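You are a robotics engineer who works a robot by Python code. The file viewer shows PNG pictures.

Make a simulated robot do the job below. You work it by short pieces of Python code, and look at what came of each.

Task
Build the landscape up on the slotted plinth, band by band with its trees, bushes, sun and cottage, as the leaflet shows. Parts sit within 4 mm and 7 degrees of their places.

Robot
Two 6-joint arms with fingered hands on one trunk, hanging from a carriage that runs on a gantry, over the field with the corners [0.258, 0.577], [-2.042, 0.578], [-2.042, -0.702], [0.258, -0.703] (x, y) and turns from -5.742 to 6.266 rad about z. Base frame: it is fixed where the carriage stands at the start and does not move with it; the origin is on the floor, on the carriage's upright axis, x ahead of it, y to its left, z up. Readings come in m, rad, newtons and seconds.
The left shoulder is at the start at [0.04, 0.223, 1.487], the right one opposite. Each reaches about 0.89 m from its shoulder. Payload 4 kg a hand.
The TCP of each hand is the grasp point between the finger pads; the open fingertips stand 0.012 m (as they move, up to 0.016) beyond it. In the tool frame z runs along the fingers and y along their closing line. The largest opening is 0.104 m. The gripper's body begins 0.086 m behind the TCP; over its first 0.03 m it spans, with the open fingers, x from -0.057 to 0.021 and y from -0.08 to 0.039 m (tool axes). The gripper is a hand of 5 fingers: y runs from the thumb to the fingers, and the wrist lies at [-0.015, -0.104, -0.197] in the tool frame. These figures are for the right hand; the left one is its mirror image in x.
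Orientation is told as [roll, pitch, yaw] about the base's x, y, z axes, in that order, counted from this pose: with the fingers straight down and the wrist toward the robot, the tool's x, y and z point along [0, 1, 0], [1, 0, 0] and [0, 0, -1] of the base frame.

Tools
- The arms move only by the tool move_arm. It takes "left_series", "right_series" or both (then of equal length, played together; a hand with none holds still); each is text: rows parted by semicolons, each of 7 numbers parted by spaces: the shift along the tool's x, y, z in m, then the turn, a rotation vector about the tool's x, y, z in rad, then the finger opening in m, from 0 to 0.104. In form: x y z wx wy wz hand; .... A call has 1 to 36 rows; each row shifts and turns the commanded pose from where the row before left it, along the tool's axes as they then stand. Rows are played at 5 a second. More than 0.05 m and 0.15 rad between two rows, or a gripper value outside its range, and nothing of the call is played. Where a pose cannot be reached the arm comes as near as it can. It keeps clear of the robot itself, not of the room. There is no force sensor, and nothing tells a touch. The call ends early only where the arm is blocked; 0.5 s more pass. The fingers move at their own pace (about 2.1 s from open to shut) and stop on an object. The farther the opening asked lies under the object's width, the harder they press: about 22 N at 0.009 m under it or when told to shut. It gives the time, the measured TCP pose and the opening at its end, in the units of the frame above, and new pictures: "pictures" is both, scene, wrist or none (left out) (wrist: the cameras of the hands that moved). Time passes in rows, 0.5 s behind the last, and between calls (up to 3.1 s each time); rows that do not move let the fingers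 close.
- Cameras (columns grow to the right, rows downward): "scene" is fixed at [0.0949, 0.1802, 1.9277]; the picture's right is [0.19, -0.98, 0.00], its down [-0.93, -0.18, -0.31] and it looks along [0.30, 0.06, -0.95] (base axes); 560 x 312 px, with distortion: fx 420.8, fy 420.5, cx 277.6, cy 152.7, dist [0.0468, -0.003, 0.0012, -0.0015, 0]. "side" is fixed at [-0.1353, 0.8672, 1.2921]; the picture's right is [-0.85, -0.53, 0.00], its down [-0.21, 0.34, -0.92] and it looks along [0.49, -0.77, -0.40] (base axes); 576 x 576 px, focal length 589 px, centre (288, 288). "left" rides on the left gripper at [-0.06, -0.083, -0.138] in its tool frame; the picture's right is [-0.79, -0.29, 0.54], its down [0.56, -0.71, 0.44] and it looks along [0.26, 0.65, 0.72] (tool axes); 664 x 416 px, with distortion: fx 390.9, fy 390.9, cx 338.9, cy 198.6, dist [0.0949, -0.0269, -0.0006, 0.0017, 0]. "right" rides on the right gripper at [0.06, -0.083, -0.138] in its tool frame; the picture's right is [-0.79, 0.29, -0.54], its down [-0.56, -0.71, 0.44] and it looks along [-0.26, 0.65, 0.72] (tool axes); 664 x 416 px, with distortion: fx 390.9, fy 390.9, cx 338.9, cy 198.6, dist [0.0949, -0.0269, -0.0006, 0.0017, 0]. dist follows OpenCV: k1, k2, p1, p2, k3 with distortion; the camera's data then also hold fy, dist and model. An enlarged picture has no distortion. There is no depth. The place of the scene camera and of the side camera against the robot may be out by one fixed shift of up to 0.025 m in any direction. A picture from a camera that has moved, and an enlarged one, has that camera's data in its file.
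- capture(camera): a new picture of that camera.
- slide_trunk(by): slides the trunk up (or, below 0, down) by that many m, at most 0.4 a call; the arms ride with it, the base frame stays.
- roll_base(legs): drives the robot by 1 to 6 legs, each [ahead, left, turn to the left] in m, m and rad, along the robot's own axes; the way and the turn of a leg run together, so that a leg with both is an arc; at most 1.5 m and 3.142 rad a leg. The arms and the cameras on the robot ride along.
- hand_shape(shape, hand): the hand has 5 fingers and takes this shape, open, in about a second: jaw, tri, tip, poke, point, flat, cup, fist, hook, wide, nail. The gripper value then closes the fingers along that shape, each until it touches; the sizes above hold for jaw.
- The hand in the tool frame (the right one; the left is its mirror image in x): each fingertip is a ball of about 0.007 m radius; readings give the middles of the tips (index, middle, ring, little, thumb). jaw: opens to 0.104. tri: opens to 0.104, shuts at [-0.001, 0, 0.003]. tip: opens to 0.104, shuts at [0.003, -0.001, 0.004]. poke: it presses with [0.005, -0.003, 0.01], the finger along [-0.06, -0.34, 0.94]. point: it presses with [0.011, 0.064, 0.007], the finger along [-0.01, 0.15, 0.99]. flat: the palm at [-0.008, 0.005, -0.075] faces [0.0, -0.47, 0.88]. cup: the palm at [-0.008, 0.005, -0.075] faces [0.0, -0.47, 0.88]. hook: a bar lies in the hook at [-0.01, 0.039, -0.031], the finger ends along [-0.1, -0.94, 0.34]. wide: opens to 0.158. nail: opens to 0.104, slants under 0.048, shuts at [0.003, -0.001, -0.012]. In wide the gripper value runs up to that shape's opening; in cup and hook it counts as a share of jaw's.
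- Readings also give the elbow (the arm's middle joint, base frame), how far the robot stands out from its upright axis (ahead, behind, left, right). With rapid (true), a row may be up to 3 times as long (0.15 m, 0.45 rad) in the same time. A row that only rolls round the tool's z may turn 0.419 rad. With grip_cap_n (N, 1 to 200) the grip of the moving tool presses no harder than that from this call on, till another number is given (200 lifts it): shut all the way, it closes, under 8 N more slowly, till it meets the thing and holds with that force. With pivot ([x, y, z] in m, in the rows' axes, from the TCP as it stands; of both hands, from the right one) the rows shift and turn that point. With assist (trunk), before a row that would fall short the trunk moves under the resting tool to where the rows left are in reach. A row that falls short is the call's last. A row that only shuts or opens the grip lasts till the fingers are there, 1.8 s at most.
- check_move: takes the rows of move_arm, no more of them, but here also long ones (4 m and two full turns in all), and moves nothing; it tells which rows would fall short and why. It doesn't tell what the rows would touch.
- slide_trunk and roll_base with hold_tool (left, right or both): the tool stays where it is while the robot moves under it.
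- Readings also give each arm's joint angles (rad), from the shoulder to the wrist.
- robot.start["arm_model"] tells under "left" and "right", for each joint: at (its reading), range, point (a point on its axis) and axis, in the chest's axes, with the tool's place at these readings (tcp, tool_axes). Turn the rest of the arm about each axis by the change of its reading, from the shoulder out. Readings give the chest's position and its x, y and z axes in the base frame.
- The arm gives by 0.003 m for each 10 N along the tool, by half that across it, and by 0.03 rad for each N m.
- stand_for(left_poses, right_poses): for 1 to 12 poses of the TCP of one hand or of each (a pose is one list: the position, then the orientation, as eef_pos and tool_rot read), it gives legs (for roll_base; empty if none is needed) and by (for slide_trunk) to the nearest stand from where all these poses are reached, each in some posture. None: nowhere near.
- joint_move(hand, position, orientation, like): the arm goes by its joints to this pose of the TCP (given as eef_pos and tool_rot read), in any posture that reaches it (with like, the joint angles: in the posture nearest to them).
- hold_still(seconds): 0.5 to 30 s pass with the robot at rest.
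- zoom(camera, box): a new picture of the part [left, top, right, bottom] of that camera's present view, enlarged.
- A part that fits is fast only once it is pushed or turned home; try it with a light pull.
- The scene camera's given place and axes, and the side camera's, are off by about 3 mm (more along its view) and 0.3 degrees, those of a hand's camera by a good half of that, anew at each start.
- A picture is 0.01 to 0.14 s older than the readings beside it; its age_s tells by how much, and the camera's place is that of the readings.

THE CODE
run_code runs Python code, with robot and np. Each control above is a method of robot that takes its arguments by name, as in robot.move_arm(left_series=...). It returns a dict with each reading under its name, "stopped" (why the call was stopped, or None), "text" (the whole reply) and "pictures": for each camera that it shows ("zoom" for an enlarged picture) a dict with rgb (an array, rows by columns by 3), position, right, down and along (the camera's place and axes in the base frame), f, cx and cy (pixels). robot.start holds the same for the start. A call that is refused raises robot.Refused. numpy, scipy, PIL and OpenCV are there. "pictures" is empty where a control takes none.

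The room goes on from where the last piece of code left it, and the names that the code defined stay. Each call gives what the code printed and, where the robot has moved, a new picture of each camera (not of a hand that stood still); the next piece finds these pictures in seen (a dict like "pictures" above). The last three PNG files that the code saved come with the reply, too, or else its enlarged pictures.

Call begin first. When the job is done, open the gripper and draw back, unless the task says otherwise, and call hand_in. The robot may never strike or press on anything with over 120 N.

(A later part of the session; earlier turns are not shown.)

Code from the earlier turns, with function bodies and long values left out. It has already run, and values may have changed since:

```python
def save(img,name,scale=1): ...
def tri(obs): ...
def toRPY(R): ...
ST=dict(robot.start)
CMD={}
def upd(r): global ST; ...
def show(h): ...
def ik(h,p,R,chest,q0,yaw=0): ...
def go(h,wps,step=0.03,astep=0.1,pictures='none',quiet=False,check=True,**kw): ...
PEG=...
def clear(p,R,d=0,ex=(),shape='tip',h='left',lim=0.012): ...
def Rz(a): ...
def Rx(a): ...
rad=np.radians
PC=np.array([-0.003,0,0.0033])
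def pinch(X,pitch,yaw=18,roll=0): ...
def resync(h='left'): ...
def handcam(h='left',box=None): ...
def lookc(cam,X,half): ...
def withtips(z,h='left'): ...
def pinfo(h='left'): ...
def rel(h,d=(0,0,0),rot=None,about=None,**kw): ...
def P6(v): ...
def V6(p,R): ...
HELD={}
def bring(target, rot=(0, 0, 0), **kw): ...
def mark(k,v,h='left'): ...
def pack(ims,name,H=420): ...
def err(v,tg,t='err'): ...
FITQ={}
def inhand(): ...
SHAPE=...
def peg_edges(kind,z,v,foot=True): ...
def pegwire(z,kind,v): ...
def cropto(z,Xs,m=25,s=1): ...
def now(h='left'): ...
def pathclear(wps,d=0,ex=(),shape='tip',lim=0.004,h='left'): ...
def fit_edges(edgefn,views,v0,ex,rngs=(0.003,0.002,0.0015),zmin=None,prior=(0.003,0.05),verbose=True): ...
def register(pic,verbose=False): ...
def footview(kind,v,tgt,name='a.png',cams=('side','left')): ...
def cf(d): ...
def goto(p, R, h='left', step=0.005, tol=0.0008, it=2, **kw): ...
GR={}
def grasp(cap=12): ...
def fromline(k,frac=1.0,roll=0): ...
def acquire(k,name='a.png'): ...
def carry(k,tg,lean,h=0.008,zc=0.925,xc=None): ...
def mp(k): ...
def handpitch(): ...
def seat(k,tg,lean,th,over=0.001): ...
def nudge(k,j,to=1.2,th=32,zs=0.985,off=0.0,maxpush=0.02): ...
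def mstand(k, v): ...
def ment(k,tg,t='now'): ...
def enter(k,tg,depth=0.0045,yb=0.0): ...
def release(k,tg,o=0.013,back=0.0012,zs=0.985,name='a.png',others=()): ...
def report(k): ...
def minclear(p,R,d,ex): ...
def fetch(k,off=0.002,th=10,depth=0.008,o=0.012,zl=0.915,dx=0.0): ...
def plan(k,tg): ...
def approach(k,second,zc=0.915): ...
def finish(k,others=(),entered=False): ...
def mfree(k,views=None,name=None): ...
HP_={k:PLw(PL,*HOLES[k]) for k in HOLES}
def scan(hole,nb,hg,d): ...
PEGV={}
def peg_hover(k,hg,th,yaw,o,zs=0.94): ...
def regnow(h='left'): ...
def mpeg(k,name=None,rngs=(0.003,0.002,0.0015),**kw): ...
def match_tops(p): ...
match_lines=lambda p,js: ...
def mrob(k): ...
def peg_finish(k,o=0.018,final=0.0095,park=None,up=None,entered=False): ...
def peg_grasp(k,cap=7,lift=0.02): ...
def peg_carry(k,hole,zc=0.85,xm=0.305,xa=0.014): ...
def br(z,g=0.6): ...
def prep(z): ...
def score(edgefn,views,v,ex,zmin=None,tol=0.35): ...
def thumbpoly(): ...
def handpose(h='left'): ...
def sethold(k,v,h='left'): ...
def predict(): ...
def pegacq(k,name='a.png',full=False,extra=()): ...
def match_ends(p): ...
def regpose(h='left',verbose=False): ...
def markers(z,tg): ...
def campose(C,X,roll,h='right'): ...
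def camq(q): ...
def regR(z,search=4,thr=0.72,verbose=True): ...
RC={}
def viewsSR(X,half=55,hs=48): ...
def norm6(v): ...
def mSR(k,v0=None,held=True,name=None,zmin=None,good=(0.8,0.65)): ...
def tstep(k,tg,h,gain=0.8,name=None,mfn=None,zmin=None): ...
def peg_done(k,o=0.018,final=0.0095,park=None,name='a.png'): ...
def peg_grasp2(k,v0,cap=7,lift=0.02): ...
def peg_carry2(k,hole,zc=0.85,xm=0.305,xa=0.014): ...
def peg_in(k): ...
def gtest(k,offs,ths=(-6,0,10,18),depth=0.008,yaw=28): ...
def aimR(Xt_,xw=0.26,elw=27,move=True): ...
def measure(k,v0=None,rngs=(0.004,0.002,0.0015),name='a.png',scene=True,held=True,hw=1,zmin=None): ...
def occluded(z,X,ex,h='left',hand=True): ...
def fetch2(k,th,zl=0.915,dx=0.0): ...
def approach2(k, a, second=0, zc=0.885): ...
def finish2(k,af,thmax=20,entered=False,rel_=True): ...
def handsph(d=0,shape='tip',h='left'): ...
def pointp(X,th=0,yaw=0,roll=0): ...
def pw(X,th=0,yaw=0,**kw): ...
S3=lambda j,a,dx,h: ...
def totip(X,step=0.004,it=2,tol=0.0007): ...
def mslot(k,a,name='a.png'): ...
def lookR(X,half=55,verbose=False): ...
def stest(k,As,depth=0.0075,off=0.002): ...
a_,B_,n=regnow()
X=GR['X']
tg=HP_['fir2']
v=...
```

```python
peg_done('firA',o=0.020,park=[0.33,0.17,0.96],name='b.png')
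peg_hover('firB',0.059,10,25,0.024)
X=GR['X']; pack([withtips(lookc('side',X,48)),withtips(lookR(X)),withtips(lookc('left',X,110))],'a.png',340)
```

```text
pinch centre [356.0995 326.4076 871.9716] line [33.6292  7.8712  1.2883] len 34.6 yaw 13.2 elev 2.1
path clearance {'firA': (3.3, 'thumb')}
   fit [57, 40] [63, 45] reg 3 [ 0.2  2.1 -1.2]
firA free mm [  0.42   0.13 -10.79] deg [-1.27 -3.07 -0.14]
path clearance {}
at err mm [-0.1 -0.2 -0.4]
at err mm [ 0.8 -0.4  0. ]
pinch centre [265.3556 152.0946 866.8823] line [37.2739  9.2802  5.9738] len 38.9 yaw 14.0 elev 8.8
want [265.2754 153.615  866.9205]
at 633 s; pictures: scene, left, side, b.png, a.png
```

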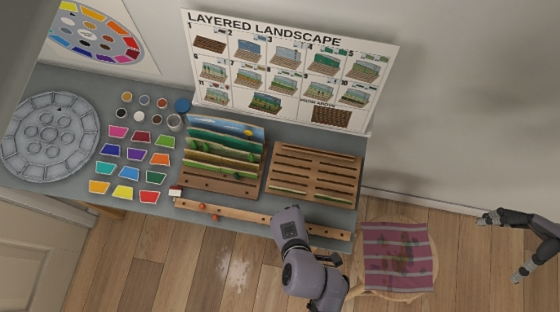

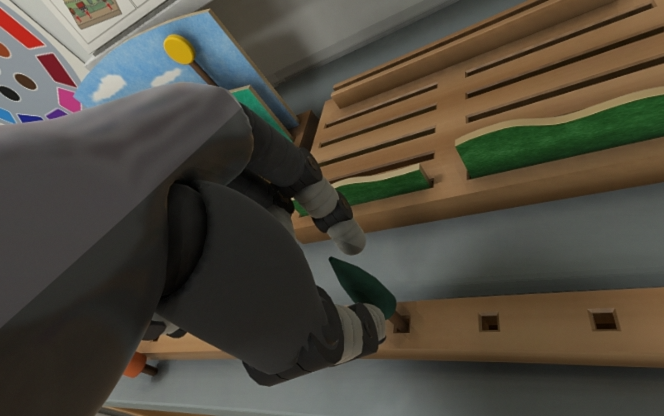

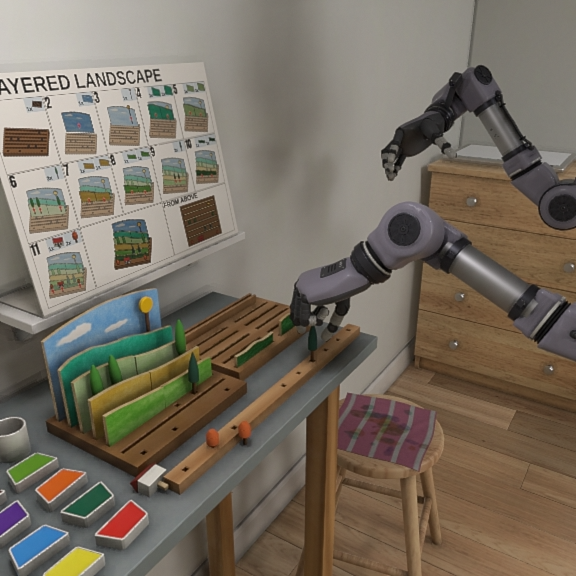

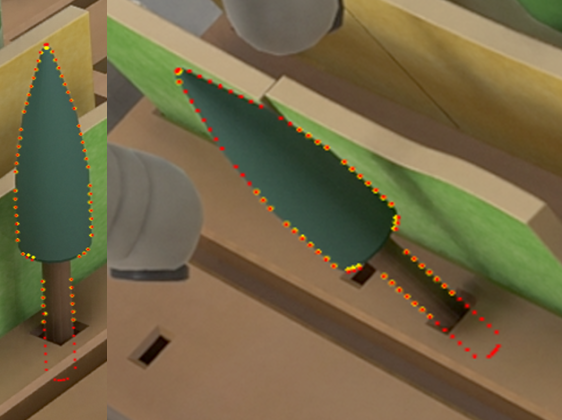

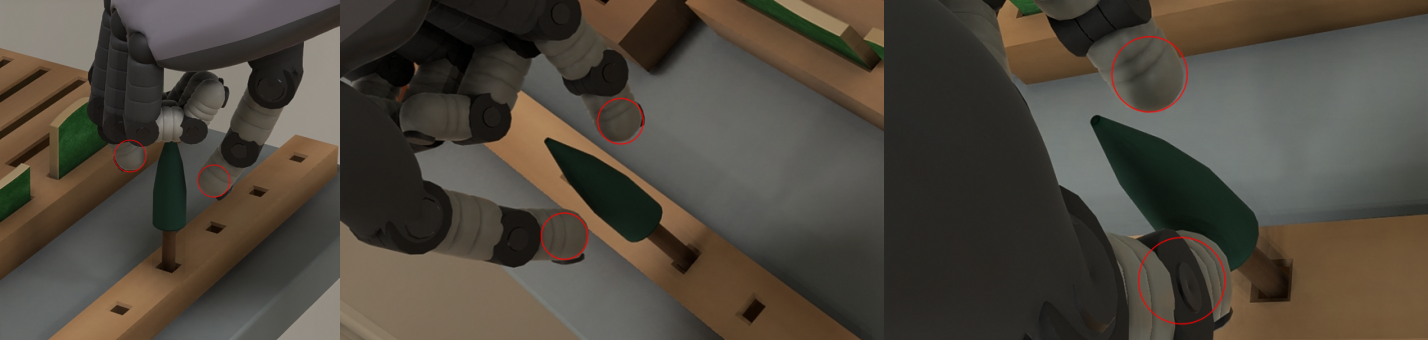

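```python
go('left',rel('left',(0,0.0008,0),n=2),quiet=True,check=False)
v=peg_grasp2('firB',PEGV['firB'])
assert FITQ['inl']>0.65 and v[2]>0.823
v=peg_carry2('firB','fir1',zc=0.845); tg=HP_['fir1']
```

```text
pinch centre [265.816  155.1395 867.3741] line [22.362   2.5373  1.2415] len 22.5 yaw 6.5 elev 3.2
   fit [45, 50] [50, 60] reg 4 [ 0.1 -0.3 -0.1]
firB foot mm [268.92 155.34 828.77] rot deg (x,y,z) [-1.04 -2.58  0.  ]
   in hand [ 0.1 -6.6 60.8] [179.05  -7.25 115.23]
path clearance {}
   fit [46, 20] [51, 25] reg 4 [ 0.  -1.5  0.8]
err mm [0.82 0.39 7.64] deg [ 0.62 -4.6  -0.14]
   in hand [-1.3 -3.2 62.6] [179.51  -2.74 115.16]
at 642 s; pictures: scene, left, side, b.png, a.png
```

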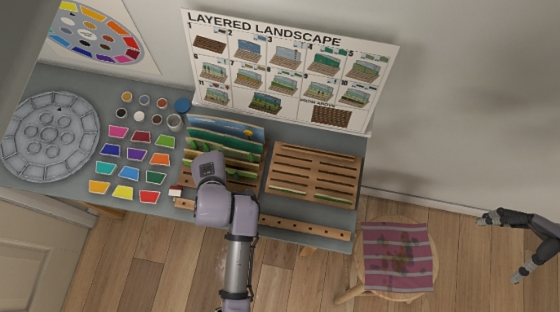

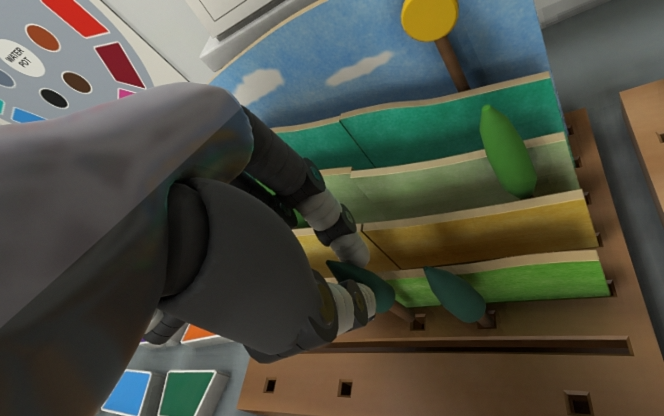

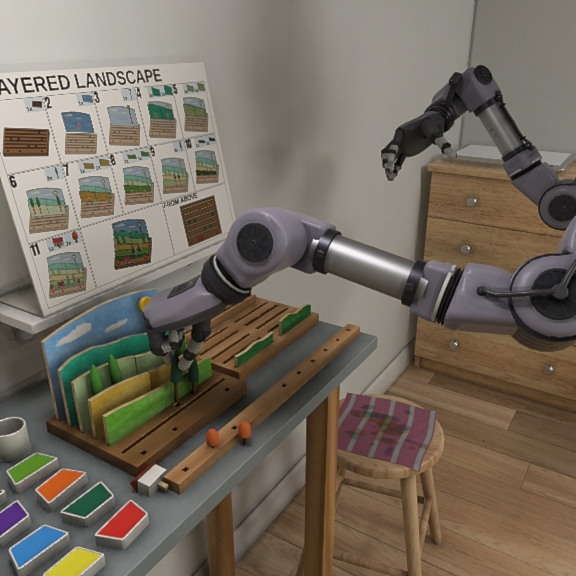

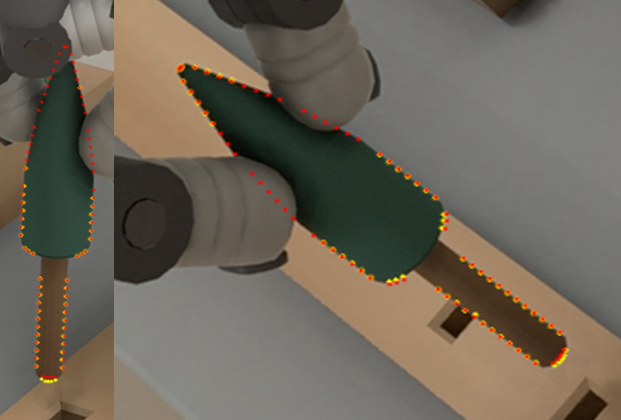

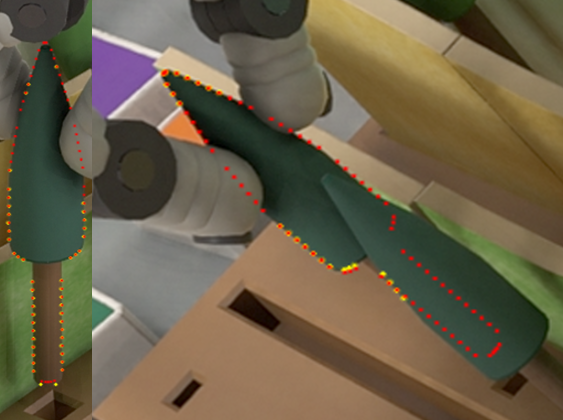

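```python
USEH=[True]
def viewsSR(X,half=55,hs=48):
    V=[prep(lookc('side',X,hs)),prep(lookR(X,half))]
    if USEH[0] and HELD.get('k'):
        hc=register(handcam('left',[290,215,560,385])); hc['w']=1 if hc['reg']>=4 else 0.2; V.append(prep(hc))
    return V
def mSR(k,v0=None,held=True,name=None,zmin=None,good=(0.8,0.65)):
    kind=PEG[k][3]; v0=norm6(predict() if v0 is None else np.array(v0,float)); p,R=P6(v0); Hh=SHAPE[kind][-1][0]/1000
    views=viewsSR(p+R@[0,0,min(Hh/2,0.04)]); fn=lambda z,v:peg_edges(kind,z,v); best=None
    if not held: views=views[:2]
    for i,(dx,dy,t) in enumerate([(0,0,0),(-1.5,1,0),(1.5,-1,0),(0,0,2),(0,0,-2),(-3,2,0),(3,-2,0),(-2,1.5,2),(2,-1.5,-2),(-2,1.5,-2),(2,-1.5,2)]):
        try: w=fit_edges(fn,views,v0+[dx/1000,dy/1000,0,0,rad(t),0],[k],(0.002,0.0012,0.001) if i else (0.0015,0.001,0.001),prior=(0.005,0.08),zmin=zmin,verbose=False)
        except Exception: continue
        w=norm6(w); g,t=score(fn,views,w,[k],zmin); fr=np.array(g)/np.maximum(t,1); s_=fr.mean()
        if best is None or s_>best[0]: best=(s_,w,g,t,fr)
        if (best[4][:2]>good).all(): break
    s_,v,g,t,fr=best; fit_edges(fn,views,v,[k],(0.001,),zmin=zmin,verbose=False); FITQ['inl']=fr[:2].min(); FITQ['n']=(g,t)
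    print('   fit',g,t,'reg',[z_.get('reg') for z_ in views[1:]],np.round(RC['w'][3:]*1000,1)); p,R=P6(v)
    if name: pack([cropto(pegwire(br(z_,0.7),kind,v),[p,p+R@[0,0,Hh]],40,2) for z_ in views],name,380)
    if held: mark(k,v)
    return v
v=mSR('firB'); err(v,tg)
go('left',[bring(tg+[-0.001,0,0.006],(0,0,0),n=3,step=0.004),dict(n=1)],quiet=True); v=mSR('firB',name='a.png'); err(v,tg); inhand(); print(cf(clear(*now(),3,['firB'])))
```

```text
fit [46, 21, 35] [51, 25, 57] reg [4, 0] [ 0.  -1.5  0.8]
err mm [0.69 0.6  7.66] deg [ 0.75 -4.5  -0.14]
   fit [52, 13, 30] [57, 25, 58] reg [4, 3] [-0.2 -0.8  0.2]
err mm [-1.03 -0.01  5.85] deg [ 0.49  0.38 -0.14]
   in hand [-0.5 -2.9 62.3] [-179.7    -3.29  115.15]
{}
at 643 s; pictures: scene, left, side, a.png
```

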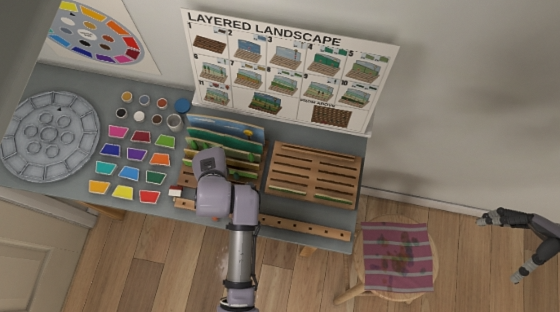

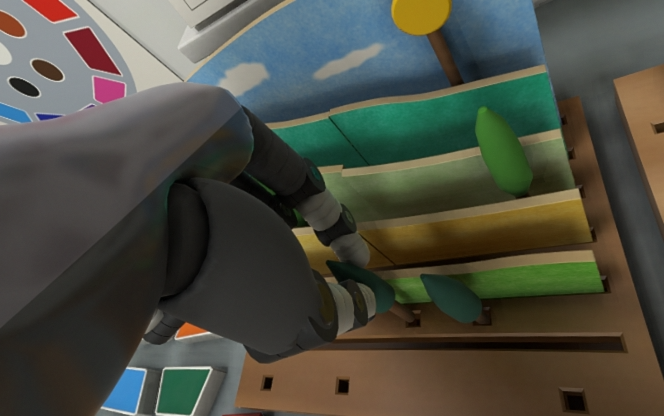

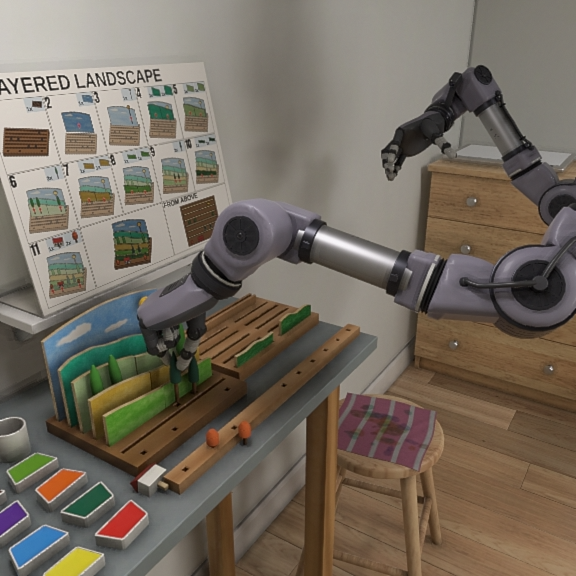

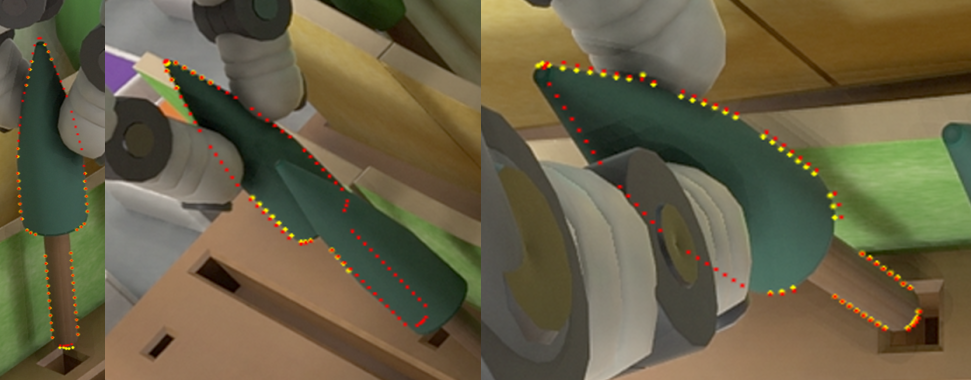

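```python
v=tstep('firB',tg,0.0015)
for i in range(3):
    if max(abs(v[:2]-tg[:2]))<0.0004: break
    v=tstep('firB',tg,0.0015)
footview('fir',v,tg,cams=('side','left'))
```

```text
fit [16, 13, 8] [56, 28, 55] reg [4, 2] [-0.1  1.2 -0.7]
err mm [-1.54  0.02  3.03] deg [ 0.03  1.06 -0.14]
   in hand [ 0.7 -4.7 60.1] [179.84  -4.01 115.07]
   fit [16, 9, 17] [65, 25, 51] reg [4, 2] [-0.1  0.  -0.1]
err mm [-0.52  0.93 -1.55] deg [ 0.74 -1.37 -0.14]
   in hand [ 1.8 -4.2 62.4] [-179.39   -1.57  115.11]
   fit [12, 10, 16] [59, 18, 54] reg [4, 3] [-0.2  0.1 -0.2]
err mm [ 4.8  -0.79  1.59] deg [ 2.46 -3.57 -0.14]
   in hand [-1.5 -0.4 63.6] [-177.78    0.61  115.08]
   fit [15, 11, 12] [64, 27, 49] reg [4, 4] [-0.2  0.1 -0.2]
err mm [ 0.62  3.72 -0.19] deg [ 0.98 -5.14 -0.14]
   in hand [ 0.1  0.8 64.3] [-179.24    2.18  115.05]
at 647 s; pictures: scene, left, side, a.png
```

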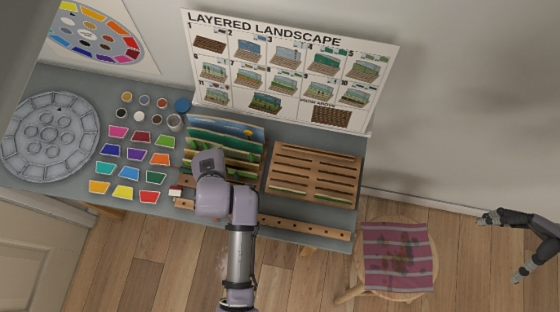

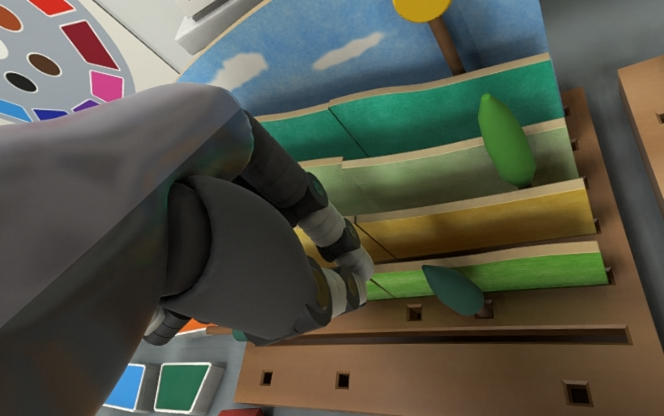

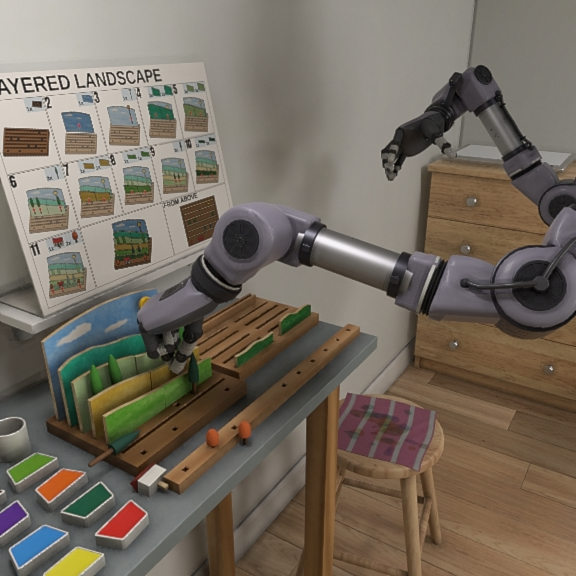

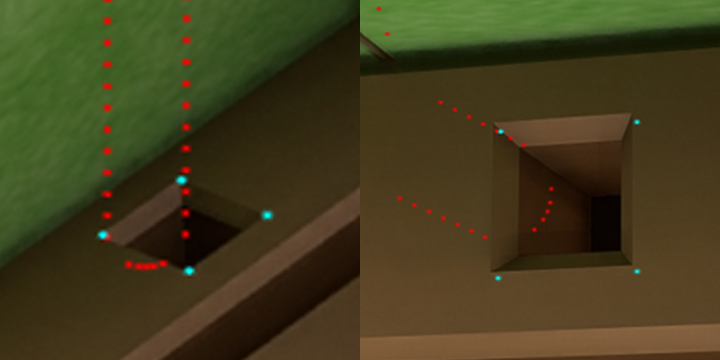

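```python
HELD['k']=None; PEGB=PEG.pop('firB')
c=CMD['left']['p'].copy(); wps=[dict(p=c+[0,0,0.04],step=0.008),dict(p=[0.33,0.33,0.95],step=0.015),dict(p=[0.30,0.2,0.97],o=0.024)]
pathclear(wps,0); go('left',wps,quiet=True)
X=np.array([0.345,0.485,0.83]); zs=lookc('side',X,48); zc=lookc('scene',X,47); zr=lookR(X)
pack([zs,zc],'a.png',480); save(zr,'b.png')
```

```text
path clearance {}
at 650 s; pictures: scene, left, side, a.png, b.png
```

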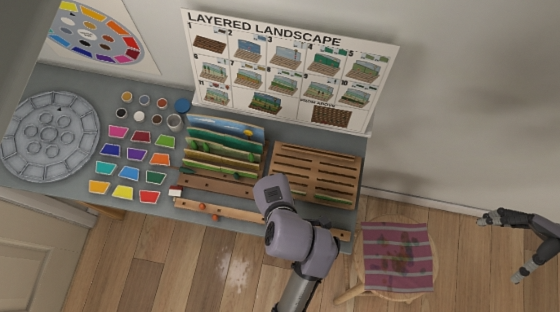

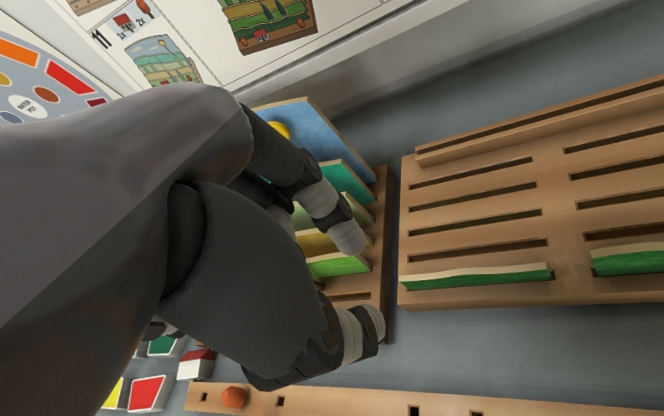

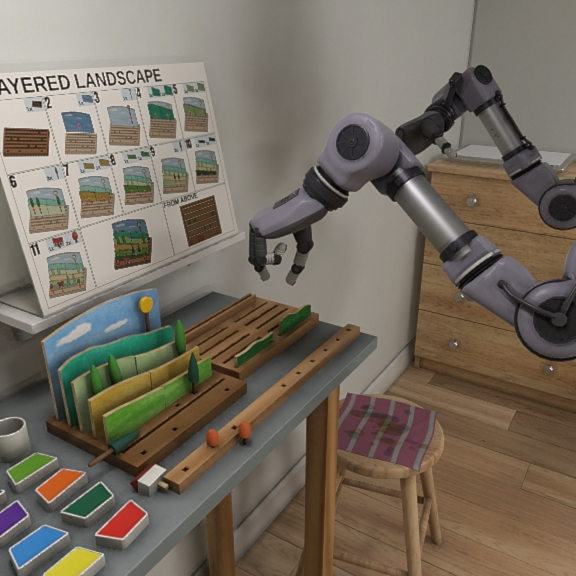

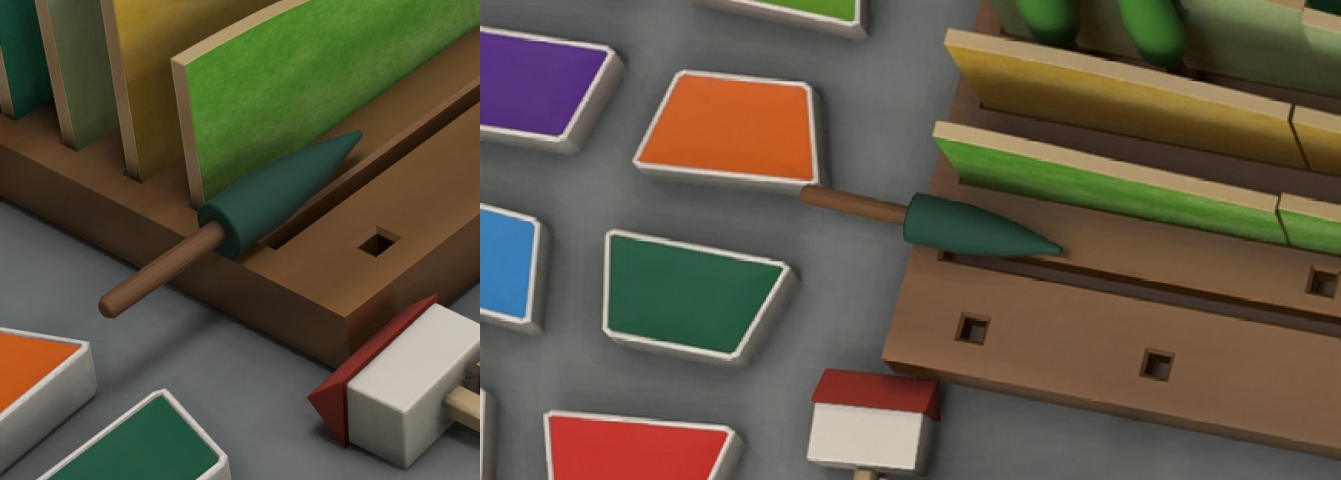

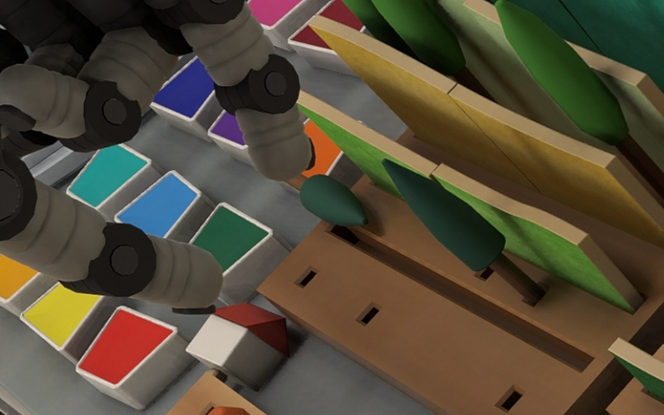

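```python
def axisV(foot,tip):
    a=np.array(tip)-foot; a/=np.linalg.norm(a); x=np.cross([0,1,0],a) if abs(a[1])<0.7 else np.cross(a,np.cross([1,0,0],a)); x/=np.linalg.norm(x)
    return V6(np.array(foot),np.c_[x,np.cross(a,x),a])
sS=576/480; sC=312/480
foot,r1=tri([(zs,106*sS,308*sS),(zc,(803-480)*sC,193*sC)]); tip,r2=tri([(zs,360*sS,133*sS),(zc,(1063-480)*sC,249*sC)])
print(foot,r1,tip,r2,np.linalg.norm(tip-foot))
def mlie(kind,v0,cams=('side','scene'),name='a.png',rngs=(0.002,0.001,0.001),k='x'):
    p,R=P6(v0); Hh=SHAPE[kind][-1][0]/1000; mid=p+R@[0,0,Hh/2]; V=[]
    for c in cams:
        if c=='right': V.append(lookR(mid))
        elif c=='left':
            hc=register(lookc('left',mid,135)); hc['w']=1 if hc['reg']>=4 else 0.2; V.append(hc)
        else: V.append(lookc(c,mid,48 if c=='side' else 47))
    V=[prep(z_) for z_ in V]; fn=lambda z,v:peg_edges(kind,z,v)
    v=fit_edges(fn,V,v0,[k],rngs,prior=(0.005,0.08),verbose=False); g,t=score(fn,V,v,[k]); p,R=P6(v); FITQ['inl']=(np.array(g)/np.maximum(t,1))[:2].min()
    print('   fit',g,t,'foot',np.round(p*1000,1),'axis',np.round(R[:,2],3),'mid40',np.round((p+R[:,2]*0.0405)*1000,1))
    if name: pack([cropto(pegwire(br(z_,0.7),kind,v),[p,p+R@[0,0,Hh]],40,2) for z_ in V],name,300)
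    return v
vf=mlie('fir',axisV(foot,tip))
```

```text
[0.3524 0.5191 0.83  ] [2.108508065011695e-05, 2.1085080650234306e-05] [0.3509 0.4396 0.8301] [1.33310566771804e-05, 1.3331056677358583e-05] 0.07956377750264063
   fit [67, 74] [84, 82] foot [352.6 518.1 830. ] axis [-0.028 -1.     0.008] mid40 [351.5 477.7 830.3]
at 650 s; pictures: a.png
```

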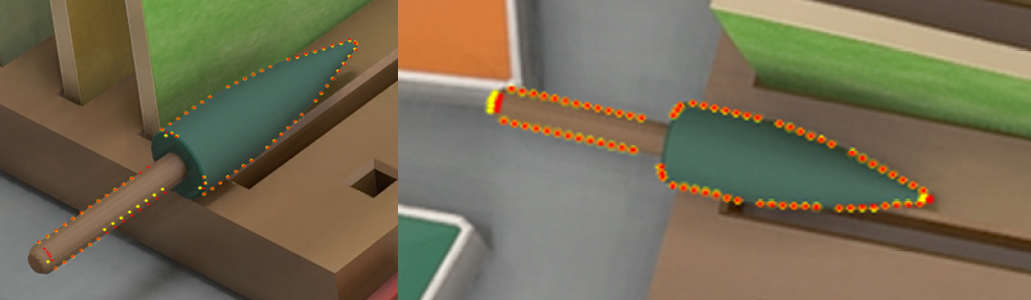

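```python
p_,R_=P6(vf); Xs=p_+R_[:,2]*0.0215; print(Xs)
p,R=pinch(Xs,5,23); GR.update(k='firB',X=Xs,p=p,R=R)
print(np.round(ik('left',p,R,np.array(ST['chest position']),ST['left_joint angles'])[0],2),cf(clear(p,R,4,lim=0.02)))
wps=[dict(p=[0.31,0.33,0.96],R=R,o=0.014),dict(p=[p[0]-0.02,p[1],0.95]),dict(p=p+[0,0,0.05],step=0.02)]
pathclear(wps+[dict(p=p)],4,lim=0.008); go('left',wps,quiet=True); goto(p+[0,0,0.016],R); pinfo()
a_,B_,n=regnow(); print((a_-now()[0])*1000,n)
X=Xs+[0,0,0.008]; pack([withtips(lookc('side',X,48)),withtips(lookR(X)),withtips(lookc('left',X,110))],'a.png',340)
```

```text
[0.352  0.4967 0.8302]
[ 0.91  0.71  0.    0.32  0.74 -0.68 -0.45] {'L3': (15.7, 'index'), 'plinth': (2.7, 'thumb'), 'table': (14.8, 'thumb'), 'pans': (1.6, 'index')}
path clearance {'pans': (1.6, 'index'), 'plinth': (2.7, 'thumb')}
left hand would fall short: row 6 (row 6: the arm is stretched; short by 0.005 m and 0.0 rad; the last pose is in reach with the trunk moved by -0.05 m; with assist the robot looks for a place from which the rows are in reach)
left fingertips at the last pose, as now bent (base frame): [[0.364, 0.496, 0.844], [0.338, 0.505, 0.893], [0.328, 0.518, 0.9], [0.318, 0.532, 0.906], [0.336, 0.491, 0.842]]
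Traceback (most recent call last):
  File "code171", line 5, in <module>
    pathclear(wps+[dict(p=p)],4,lim=0.008); go('left',wps,quiet=True); goto(p+[0,0,0.016],R); pinfo()
                                                                       ~~~~^^^^^^^^^^^^^^^^^
  File "code61", line 7, in goto
    e=now(h)[0]-CMD[h]['p']; go(h,dict(p=p-np.clip(e,-0.003,0.003),R=R,step=step,**kw),quiet=True)
                             ~~^^^^^^^^^^^^^^^^^^^^^^^^^^^^^^^^^^^^^^^^^^^^^^^^^^^^^^^^^^^^^^^^^^^
  File "code12", line 11, in go
    raise RuntimeError('would fall short')
RuntimeError: would fall short
at 654 s; pictures: scene, left, side
```

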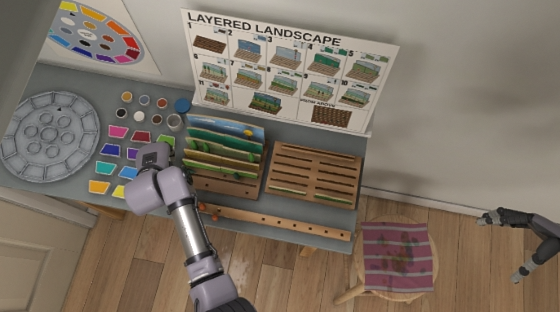

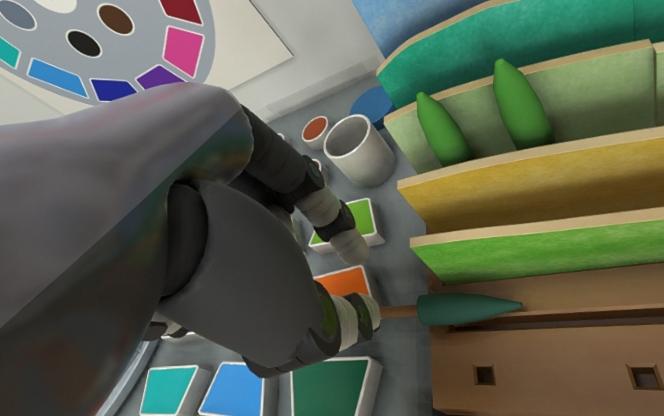

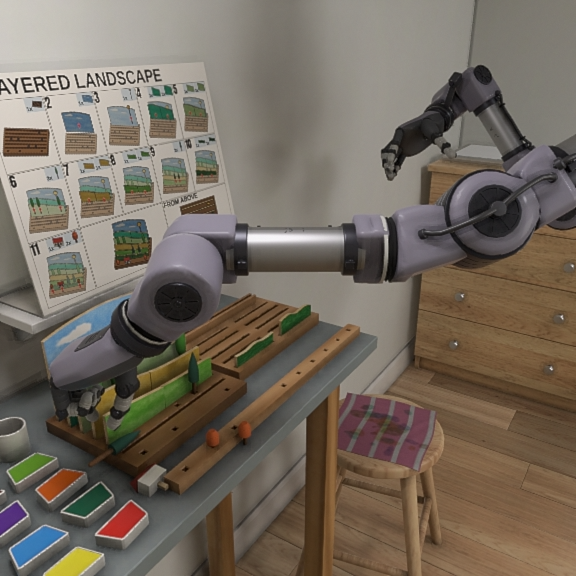

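```python
def rollpose(X,roll,th=5,yaw=15):
    R=Rx(rad(roll))@pinch([0,0,0],th,yaw)[1]; return np.array(X)-R@PC,R
def stands(poses,cxs,cys,czs,q0=(0,0.3,0,1.6,0,-1,0.5)):
    for cx in cxs:
      for cy in cys:
        for cz in czs:
            Q=[];E=[]; q=np.array(q0,float)
            for p,R in poses:
                q,e,m,sv=ik('left',p,R,[cx,cy,cz],q); Q.append(q); E.append(e)
            Q=np.array(Q); print(cx,cy,cz,'err %.4f q2min %.2f q4 %.2f..%.2f q6 %.2f..%.2f q5 %.2f..%.2f q7 %.2f..%.2f'%(max(E),Q[:,1].min(),Q[:,3].min(),Q[:,3].max(),Q[:,5].min(),Q[:,5].max(),Q[:,4].min(),Q[:,4].max(),Q[:,6].min(),Q[:,6].max()))
stands([pinch(Xs,5,23),pinch([0.411,0.13,0.83],5,23)],(-0.13,-0.16),(-0.225,),(1.263,))
p1,R1=rollpose([0.411,0.11,0.83],55); print('regrasp',cf(clear(p1,R1,7,lim=0.02)))
PP=[(p1,R1),(p1+[0,0,0.1],R1)]
for yw in (70,80,90,100):
    R2=Rz(rad(yw))@Rx(rad(-90))@R1; X=HP_['fir1']+[0,0,0.0405-0.007]; p2=X-R2@PC; print(yw,np.round(np.degrees(toRPY(R2))),cf(clear(p2,R2,7,lim=0.02)))
R2=Rz(rad(90))@Rx(rad(-90))@R1; p2=X-R2@PC
print('regrasp'); stands(PP,(-0.13,-0.2),(-0.29,-0.33),(1.263,1.35))
print('final'); stands([(p2,R2)],(-0.13,-0.2),(-0.29,-0.33),(1.263,1.35),q0=(0.3,0.4,0,1.3,0,-1,1.7))
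save(np.zeros((8,8,3)),'c.png')
```

```text
-0.13 -0.225 1.263 err 0.0000 q2min 0.15 q4 1.07..1.75 q6 -1.23..-0.75 q5 -0.12..0.94 q7 0.00..0.44
-0.16 -0.225 1.263 err 0.0000 q2min 0.13 q4 0.91..1.64 q6 -1.20..-0.79 q5 -0.12..0.87 q7 -0.12..0.43
regrasp {'R5': (11.1, 'thumb'), 'rack': (-2.0, 'thumb'), 'table': (13.8, 'thumb')}
70 [-35.   5.  85.] {'L3': (-1.2, 'index'), 'R4': (0.6, 'index'), 'firA': (4.2, 'thumb')}
80 [-35.   5.  95.] {'L3': (1.5, 'index'), 'R4': (3.3, 'index'), 'firA': (1.1, 'thumb')}
90 [-35.   5. 105.] {'L3': (4.3, 'index'), 'R4': (2.0, 'thumb'), 'firA': (-2.7, 'thumb')}
100 [-35.   5. 115.] {'L3': (7.1, 'index'), 'R4': (-0.5, 'thumb'), 'firA': (-5.7, 'thumb')}
regrasp
-0.13 -0.29 1.263 err 0.0000 q2min -0.06 q4 1.39..1.67 q6 -0.99..-0.84 q5 -1.24..-1.04 q7 0.05..0.43
-0.13 -0.29 1.35 err 0.0000 q2min -0.02 q4 1.05..1.43 q6 -0.86..-0.77 q5 -1.49..-1.21 q7 0.38..0.84
-0.13 -0.33 1.263 err 0.0000 q2min 0.06 q4 1.38..1.67 q6 -1.00..-0.82 q5 -1.14..-0.93 q7 0.06..0.43
-0.13 -0.33 1.35 err 0.0000 q2min 0.08 q4 1.04..1.43 q6 -0.84..-0.73 q5 -1.43..-1.11 q7 0.38..0.85
-0.2 -0.29 1.263 err 0.0000 q2min -0.04 q4 1.10..1.40 q6 -0.95..-0.82 q5 -1.29..-1.08 q7 0.14..0.53
-0.2 -0.29 1.35 err 0.0000 q2min -0.01 q4 0.71..1.15 q6 -0.83..-0.75 q5 -1.59..-1.26 q7 0.47..0.99
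-0.2 -0.33 1.263 err 0.0000 q2min 0.05 q4 1.09..1.39 q6 -0.94..-0.78 q5 -1.22..-0.98 q7 0.13..0.52
-0.2 -0.33 1.35 err 0.0000 q2min 0.07 q4 0.69..1.14 q6 -0.80..-0.70 q5 -1.57..-1.18 q7 0.46..1.01
final
-0.13 -0.29 1.263 err 0.0000 q2min 0.71 q4 1.49..1.49 q6 -1.22..-1.22 q5 -0.03..-0.03 q7 2.16..2.16
-0.13 -0.29 1.35 err 0.0000 q2min 0.57 q4 1.20..1.20 q6 -0.97..-0.97 q5 -0.19..-0.19 q7 2.19..2.19
-0.13 -0.33 1.263 err 0.0000 q2min 0.77 q4 1.37..1.37 q6 -1.13..-1.13 q5 0.04..0.04 q7 2.13..2.13
-0.13 -0.33 1.35 err 0.0000 q2min 0.62 q4 1.06..1.06 q6 -0.88..-0.88 q5 -0.13..-0.13 q7 2.14..2.14
-0.2 -0.29 1.263 err 0.0000 q2min 0.56 q4 1.19..1.19 q6 -1.15..-1.15 q5 -0.16..-0.16 q7 2.01..2.01
-0.2 -0.29 1.35 err 0.0000 q2min 0.48 q4 0.84..0.84 q6 -0.87..-0.87 q5 -0.30..-0.30 q7 2.12..2.12
-0.2 -0.33 1.263 err 0.0000 q2min 0.61 q4 1.05..1.05 q6 -1.05..-1.05 q5 -0.11..-0.11 q7 1.97..1.97
-0.2 -0.33 1.35 err 0.0000 q2min 0.52 q4 0.63..0.63 q6 -0.73..-0.73 q5 -0.29..-0.29 q7 2.08..2.08
at 654 s; pictures: c.png
```

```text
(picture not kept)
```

```python
def restand(want,aim=([0.38,0.40,0.83],0.22),park=None):
    ch=np.array(ST['chest position']); d=np.array(want)-ch
    if d[2]>0.005: r=upd(robot.slide_trunk(by=float(d[2])))
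    if np.hypot(d[0],d[1])>0.005: r=upd(robot.roll_base(legs=[[float(d[0]),float(d[1]),0]])); print(r['stopped'])
    if d[2]<-0.005: r=upd(robot.slide_trunk(by=float(d[2])))
    print(ST['chest position'],ST['robot x, y, heading']); resync('left'); resync('right'); aimR(aim[0],xw=aim[1]); show('left')
    lookR(aim[0],verbose=True); print('right reg',RC['n'])
c=CMD['left']['p'].copy(); go('left',[dict(p=[c[0]-0.02,c[1]-0.01,0.96]),dict(p=[0.24,0.40,0.98])],quiet=True)
restand([-0.14,-0.225,1.263])
vf=mlie('fir',vf,cams=('side','scene','right'),name='b.png')
```

```text
left hand would fall short: row 7, 8 (row 7: the arm can't take that pose from this posture; short by 0.013 m and 0.0 rad; the last pose is in reach with the trunk moved by 0.1 m; with assist the robot looks for a place from which the rows are in reach)
left fingertips at the last pose, as now bent (base frame): [[0.252, 0.396, 0.976], [0.226, 0.405, 1.024], [0.216, 0.418, 1.032], [0.207, 0.432, 1.038], [0.224, 0.391, 0.974]]
Traceback (most recent call last):
  File "code173", line 8, in <module>
    c=CMD['left']['p'].copy(); go('left',[dict(p=[c[0]-0.02,c[1]-0.01,0.96]),dict(p=[0.24,0.40,0.98])],quiet=True)
                               ~~^^^^^^^^^^^^^^^^^^^^^^^^^^^^^^^^^^^^^^^^^^^^^^^^^^^^^^^^^^^^^^^^^^^^^^^^^^^^^^^^^
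  File "code12", line 11, in go
    raise RuntimeError('would fall short')
RuntimeError: would fall short
at 654 s; pictures: scene, side
```

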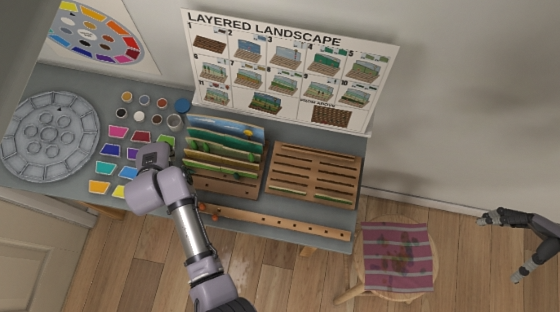

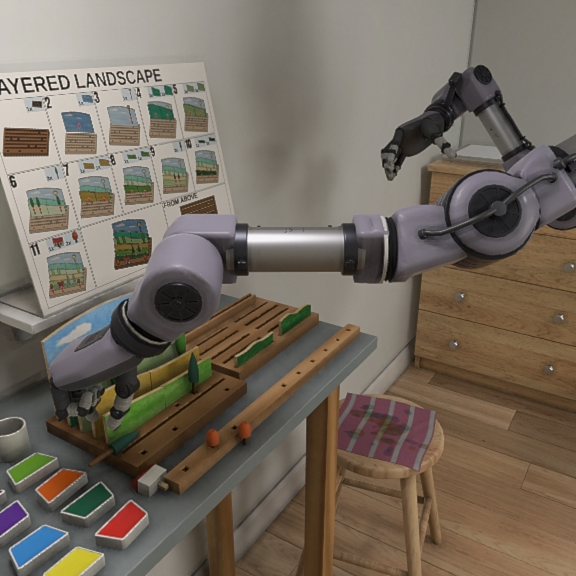

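```python
c=CMD['left']['p'].copy(); go('left',[dict(p=[c[0]-0.02,c[1]-0.02,0.94]),dict(p=[0.31,0.33,0.95]),dict(p=[0.28,0.2,0.96])],quiet=True)
restand([-0.14,-0.225,1.263])
vf=mlie('fir',vf,cams=('side','scene'),name='b.png')
```

```text
None
[-0.1395, -0.2259, 1.2645] [-0.1407, -0.2261, 0.005]
right q [ 0.36 -0.08  0.    2.3   1.15 -1.88  0.53] tcp [ 0.272 -0.25   1.096] cam [ 0.23  -0.37   1.213] [-0.23 -0.02]
None [0.358, -0.091, 0.0, 2.304, 1.145, -1.885, 0.534] [-0.1393, -0.2259, 1.2645]
left t=659.7 pos [0.3598 0.1994 0.959 ] rpy [-0.032 -0.081  0.408] open 0.0149 | meas-cmd mm [-1.3 -2.3 -1.6] mrad [ 0.5  0.2 -1. ]
regR 3 [ 0.4 -0.3 -0.1 -3.8 -4.9 -8.2] res 0.09 0.16
right reg 4
   fit [68, 74] [84, 82] foot [352.6 518.1 829.9] axis [-0.028 -1.     0.008] mid40 [351.5 477.7 830.3]
at 660 s; pictures: scene, right, left, side, b.png
```

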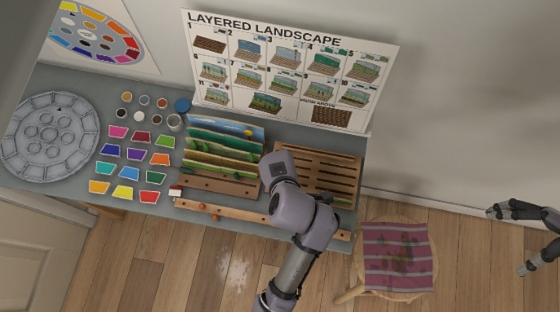

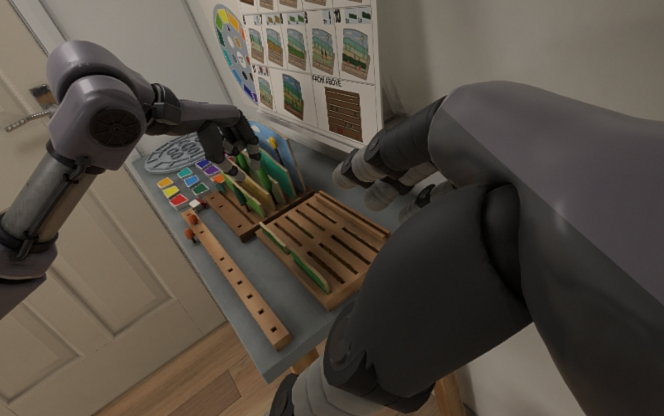

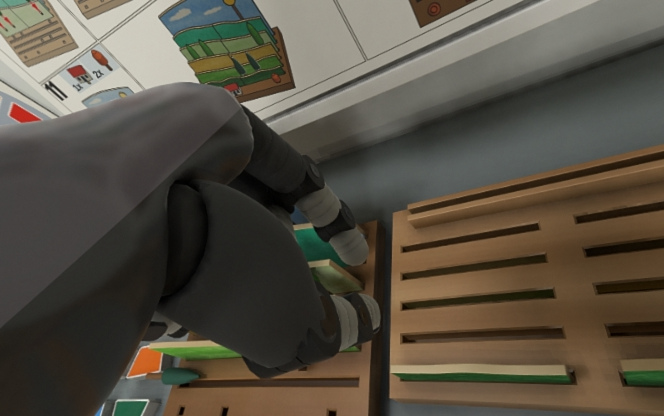

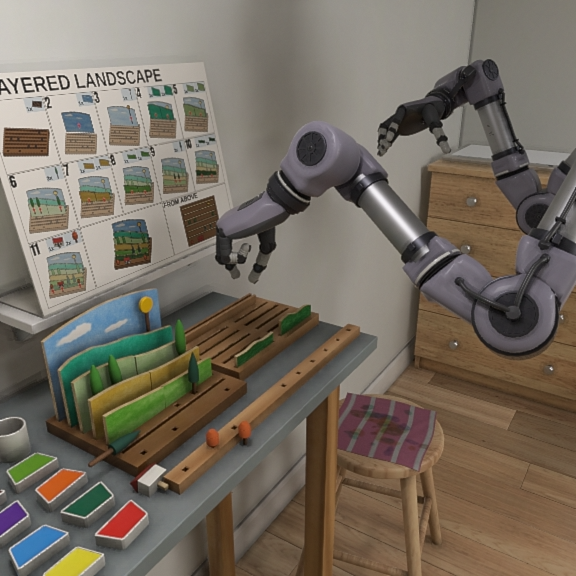

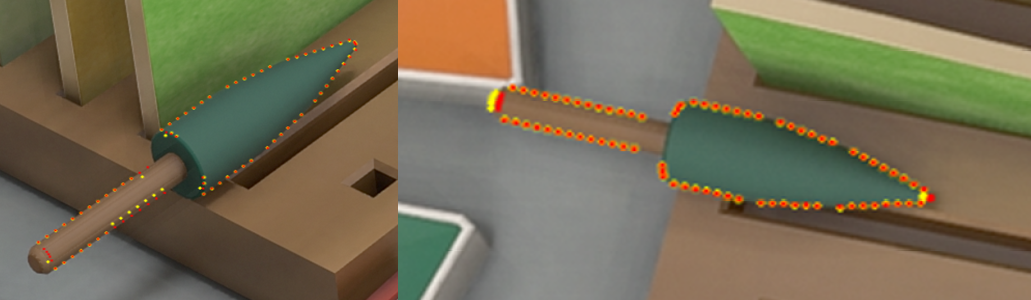

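```python
Xs=p_+R_[:,2]*0.0205; p,R=pinch(Xs,5,23); GR.update(k='firB',X=Xs,p=p,R=R)
wps=[dict(p=[0.32,0.30,0.95],R=R,o=0.014),dict(p=[0.32,0.40,0.925]),dict(p=[p[0]-0.01,p[1],0.90]),dict(p=p+[0,0,0.035],step=0.02)]
pathclear(wps,4,lim=0.015); go('left',wps,quiet=True); goto(p+[0,0,0.014],R); pinfo(); print(ST['left_joint angles'])
a_,B_,n=regnow(); print((a_-now()[0])*1000,n)
X=Xs+[0,0,0.008]; pack([withtips(lookc('side',X,48)),withtips(lookR(X)),withtips(lookc('left',X,110))],'a.png',340)
```

```text
path clearance {}
left hand would fall short: row 4, 6, 7, 8 (row 4: the arm can't take that pose from this posture; short by 0.015 m and 0.0 rad; another posture of the arm reaches the last pose; with assist the robot looks for a place from which the rows are in reach)
left fingertips at the last pose, as now bent (base frame): [[0.364, 0.497, 0.863], [0.337, 0.506, 0.912], [0.327, 0.519, 0.919], [0.318, 0.533, 0.925], [0.335, 0.492, 0.861]]
Traceback (most recent call last):
  File "code175", line 3, in <module>
    pathclear(wps,4,lim=0.015); go('left',wps,quiet=True); goto(p+[0,0,0.014],R); pinfo(); print(ST['left_joint angles'])
                                ~~^^^^^^^^^^^^^^^^^^^^^^^
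  File "code12", line 11, in go
    raise RuntimeError('would fall short')
RuntimeError: would fall short
at 660 s; pictures: scene, side
```

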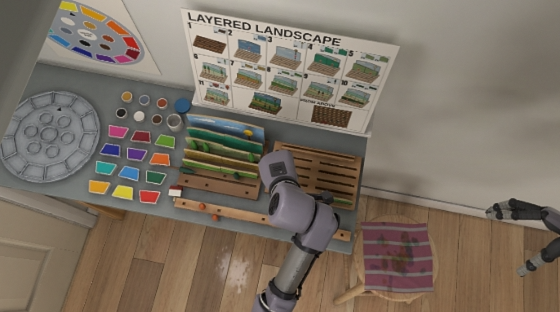

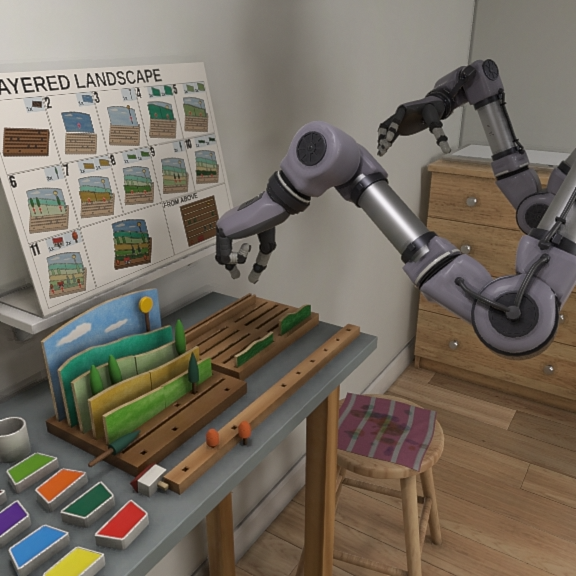

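```python
PP=[pinch(X_,5,23) for X_ in ([0.32,0.30,0.93],[0.32,0.40,0.91],[0.34,0.497,0.89],Xs,[0.31,0.497,0.87],[0.305,0.40,0.88],[0.305,0.30,0.88],[0.411,0.13,0.88],[0.411,0.13,0.83])]
def stands(poses,cxs,cys,czs,q0=(0,0.3,0,1.6,0,-1,0.5)):
    for cx in cxs:
      for cy in cys:
        for cz in czs:
            Q=[];E=[]; q=np.array(q0,float)
            for p,R in poses:
                q,e,m,sv=ik('left',p,R,[cx,cy,cz],q); Q.append(q); E.append(e)
            Q=np.array(Q); print(cx,cy,cz,'err %.4f q1 %.2f..%.2f q2 %.2f..%.2f q4 %.2f..%.2f q6 %.2f..%.2f q5 %.2f..%.2f q7 %.2f..%.2f'%(max(E),Q[:,0].min(),Q[:,0].max(),Q[:,1].min(),Q[:,1].max(),Q[:,3].min(),Q[:,3].max(),Q[:,5].min(),Q[:,5].max(),Q[:,4].min(),Q[:,4].max(),Q[:,6].min(),Q[:,6].max()))
stands(PP,(-0.14,-0.17),(-0.225,-0.18),(1.263,1.30,1.33))
save(np.zeros((8,8,3)),'c.png')
```

```text
-0.14 -0.225 1.263 err 0.0432 q1 -1.15..0.28 q2 0.90..2.56 q4 1.02..2.00 q6 -0.84..-0.43 q5 0.09..1.06 q7 -0.04..2.83
-0.14 -0.225 1.3 err 0.0000 q1 -0.32..0.36 q2 0.13..1.17 q4 0.86..1.95 q6 -1.26..-0.64 q5 -0.14..1.02 q7 -0.17..0.95
-0.14 -0.225 1.33 err 0.0000 q1 -0.26..0.46 q2 0.12..1.04 q4 0.67..1.88 q6 -1.17..-0.65 q5 -0.15..1.00 q7 -0.34..0.84
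-0.14 -0.18 1.263 err 0.0509 q1 -1.15..0.12 q2 0.91..2.57 q4 1.25..2.11 q6 -1.14..-0.55 q5 -0.02..0.89 q7 0.21..2.94
-0.14 -0.18 1.3 err 0.0000 q1 -0.34..0.20 q2 0.01..1.12 q4 1.14..2.03 q6 -1.27..-0.64 q5 -0.26..0.84 q7 0.11..0.86
-0.14 -0.18 1.33 err 0.0000 q1 -0.27..0.23 q2 0.01..0.99 q4 1.02..1.97 q6 -1.18..-0.64 q5 -0.27..0.82 q7 0.02..0.79
-0.17 -0.225 1.263 err 0.0000 q1 -0.17..0.49 q2 0.13..1.12 q4 0.83..1.93 q6 -1.34..-0.78 q5 -0.13..0.97 q7 -0.17..0.80
-0.17 -0.225 1.3 err 0.0000 q1 -0.14..0.60 q2 0.12..1.00 q4 0.60..1.86 q6 -1.23..-0.71 q5 -0.15..0.95 q7 -0.34..0.73
-0.17 -0.225 1.33 err 0.1268 q1 -0.07..1.13 q2 0.12..0.92 q4 0.03..1.80 q6 -1.04..-0.60 q5 -0.10..1.04 q7 -0.85..0.67
-0.17 -0.18 1.263 err 0.0000 q1 -0.19..0.32 q2 0.01..1.07 q4 1.12..2.01 q6 -1.35..-0.77 q5 -0.25..0.85 q7 0.10..0.76
-0.17 -0.18 1.3 err 0.0000 q1 -0.14..0.34 q2 0.01..0.95 q4 0.99..1.94 q6 -1.24..-0.75 q5 -0.26..0.81 q7 0.01..0.70
-0.17 -0.18 1.33 err 0.0000 q1 -0.11..0.40 q2 0.01..0.88 q4 0.85..1.88 q6 -1.15..-0.68 q5 -0.28..0.80 q7 -0.10..0.66
at 660 s; pictures: c.png
```

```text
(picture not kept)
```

```python
restand([-0.17,-0.18,1.31])
wps=[dict(p=[0.32,0.30,0.94],R=R,o=0.014),dict(p=[0.32,0.40,0.915]),dict(p=[p[0]-0.01,p[1],0.895]),dict(p=p+[0,0,0.035],step=0.02)]
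pathclear(wps,4,lim=0.015); go('left',wps,quiet=True); goto(p+[0,0,0.014],R); pinfo(); print(ST['left_joint angles'])
a_,B_,n=regnow(); print((a_-now()[0])*1000,n)
X=Xs+[0,0,0.008]; pack([withtips(lookc('side',X,48)),withtips(lookR(X)),withtips(lookc('left',X,110))],'a.png',340)
```

```text
None
[-0.1719, -0.181, 1.3089] [-0.1698, -0.1805, 0.003]
right q [ 0.23 -0.08  0.    2.18  1.08 -1.88  0.67] tcp [ 0.237 -0.208  1.061] cam [ 0.229 -0.322  1.19 ] [-0.23 -0.15]
None [0.227, -0.086, 0.0, 2.183, 1.075, -1.876, 0.663] [-0.1721, -0.181, 1.3089]
left t=663.2 pos [0.3279 0.2441 1.004 ] rpy [-0.032 -0.081  0.408] open 0.0149 | meas-cmd mm [-0.9 -2.4 -1.5] mrad [ 0.2 -0.  -0.8]
regR 3 [ 0.2 -0.2 -0.1 -4.9 -2.2 -4.1] res 0.07 0.15
right reg 4
path clearance {}
at err mm [-0.4 -0.2 -0.7]
pinch centre [350.7369 496.7929 843.3402] line [28.2167  4.1541  1.265 ] len 28.5 yaw 8.4 elev 2.5
[0.337, 0.763, 0.0, 1.004, 0.737, -0.757, 0.017]
no registration
[-0. -0.  0.] 0
at 668 s; pictures: scene, right, left, side, a.png
```

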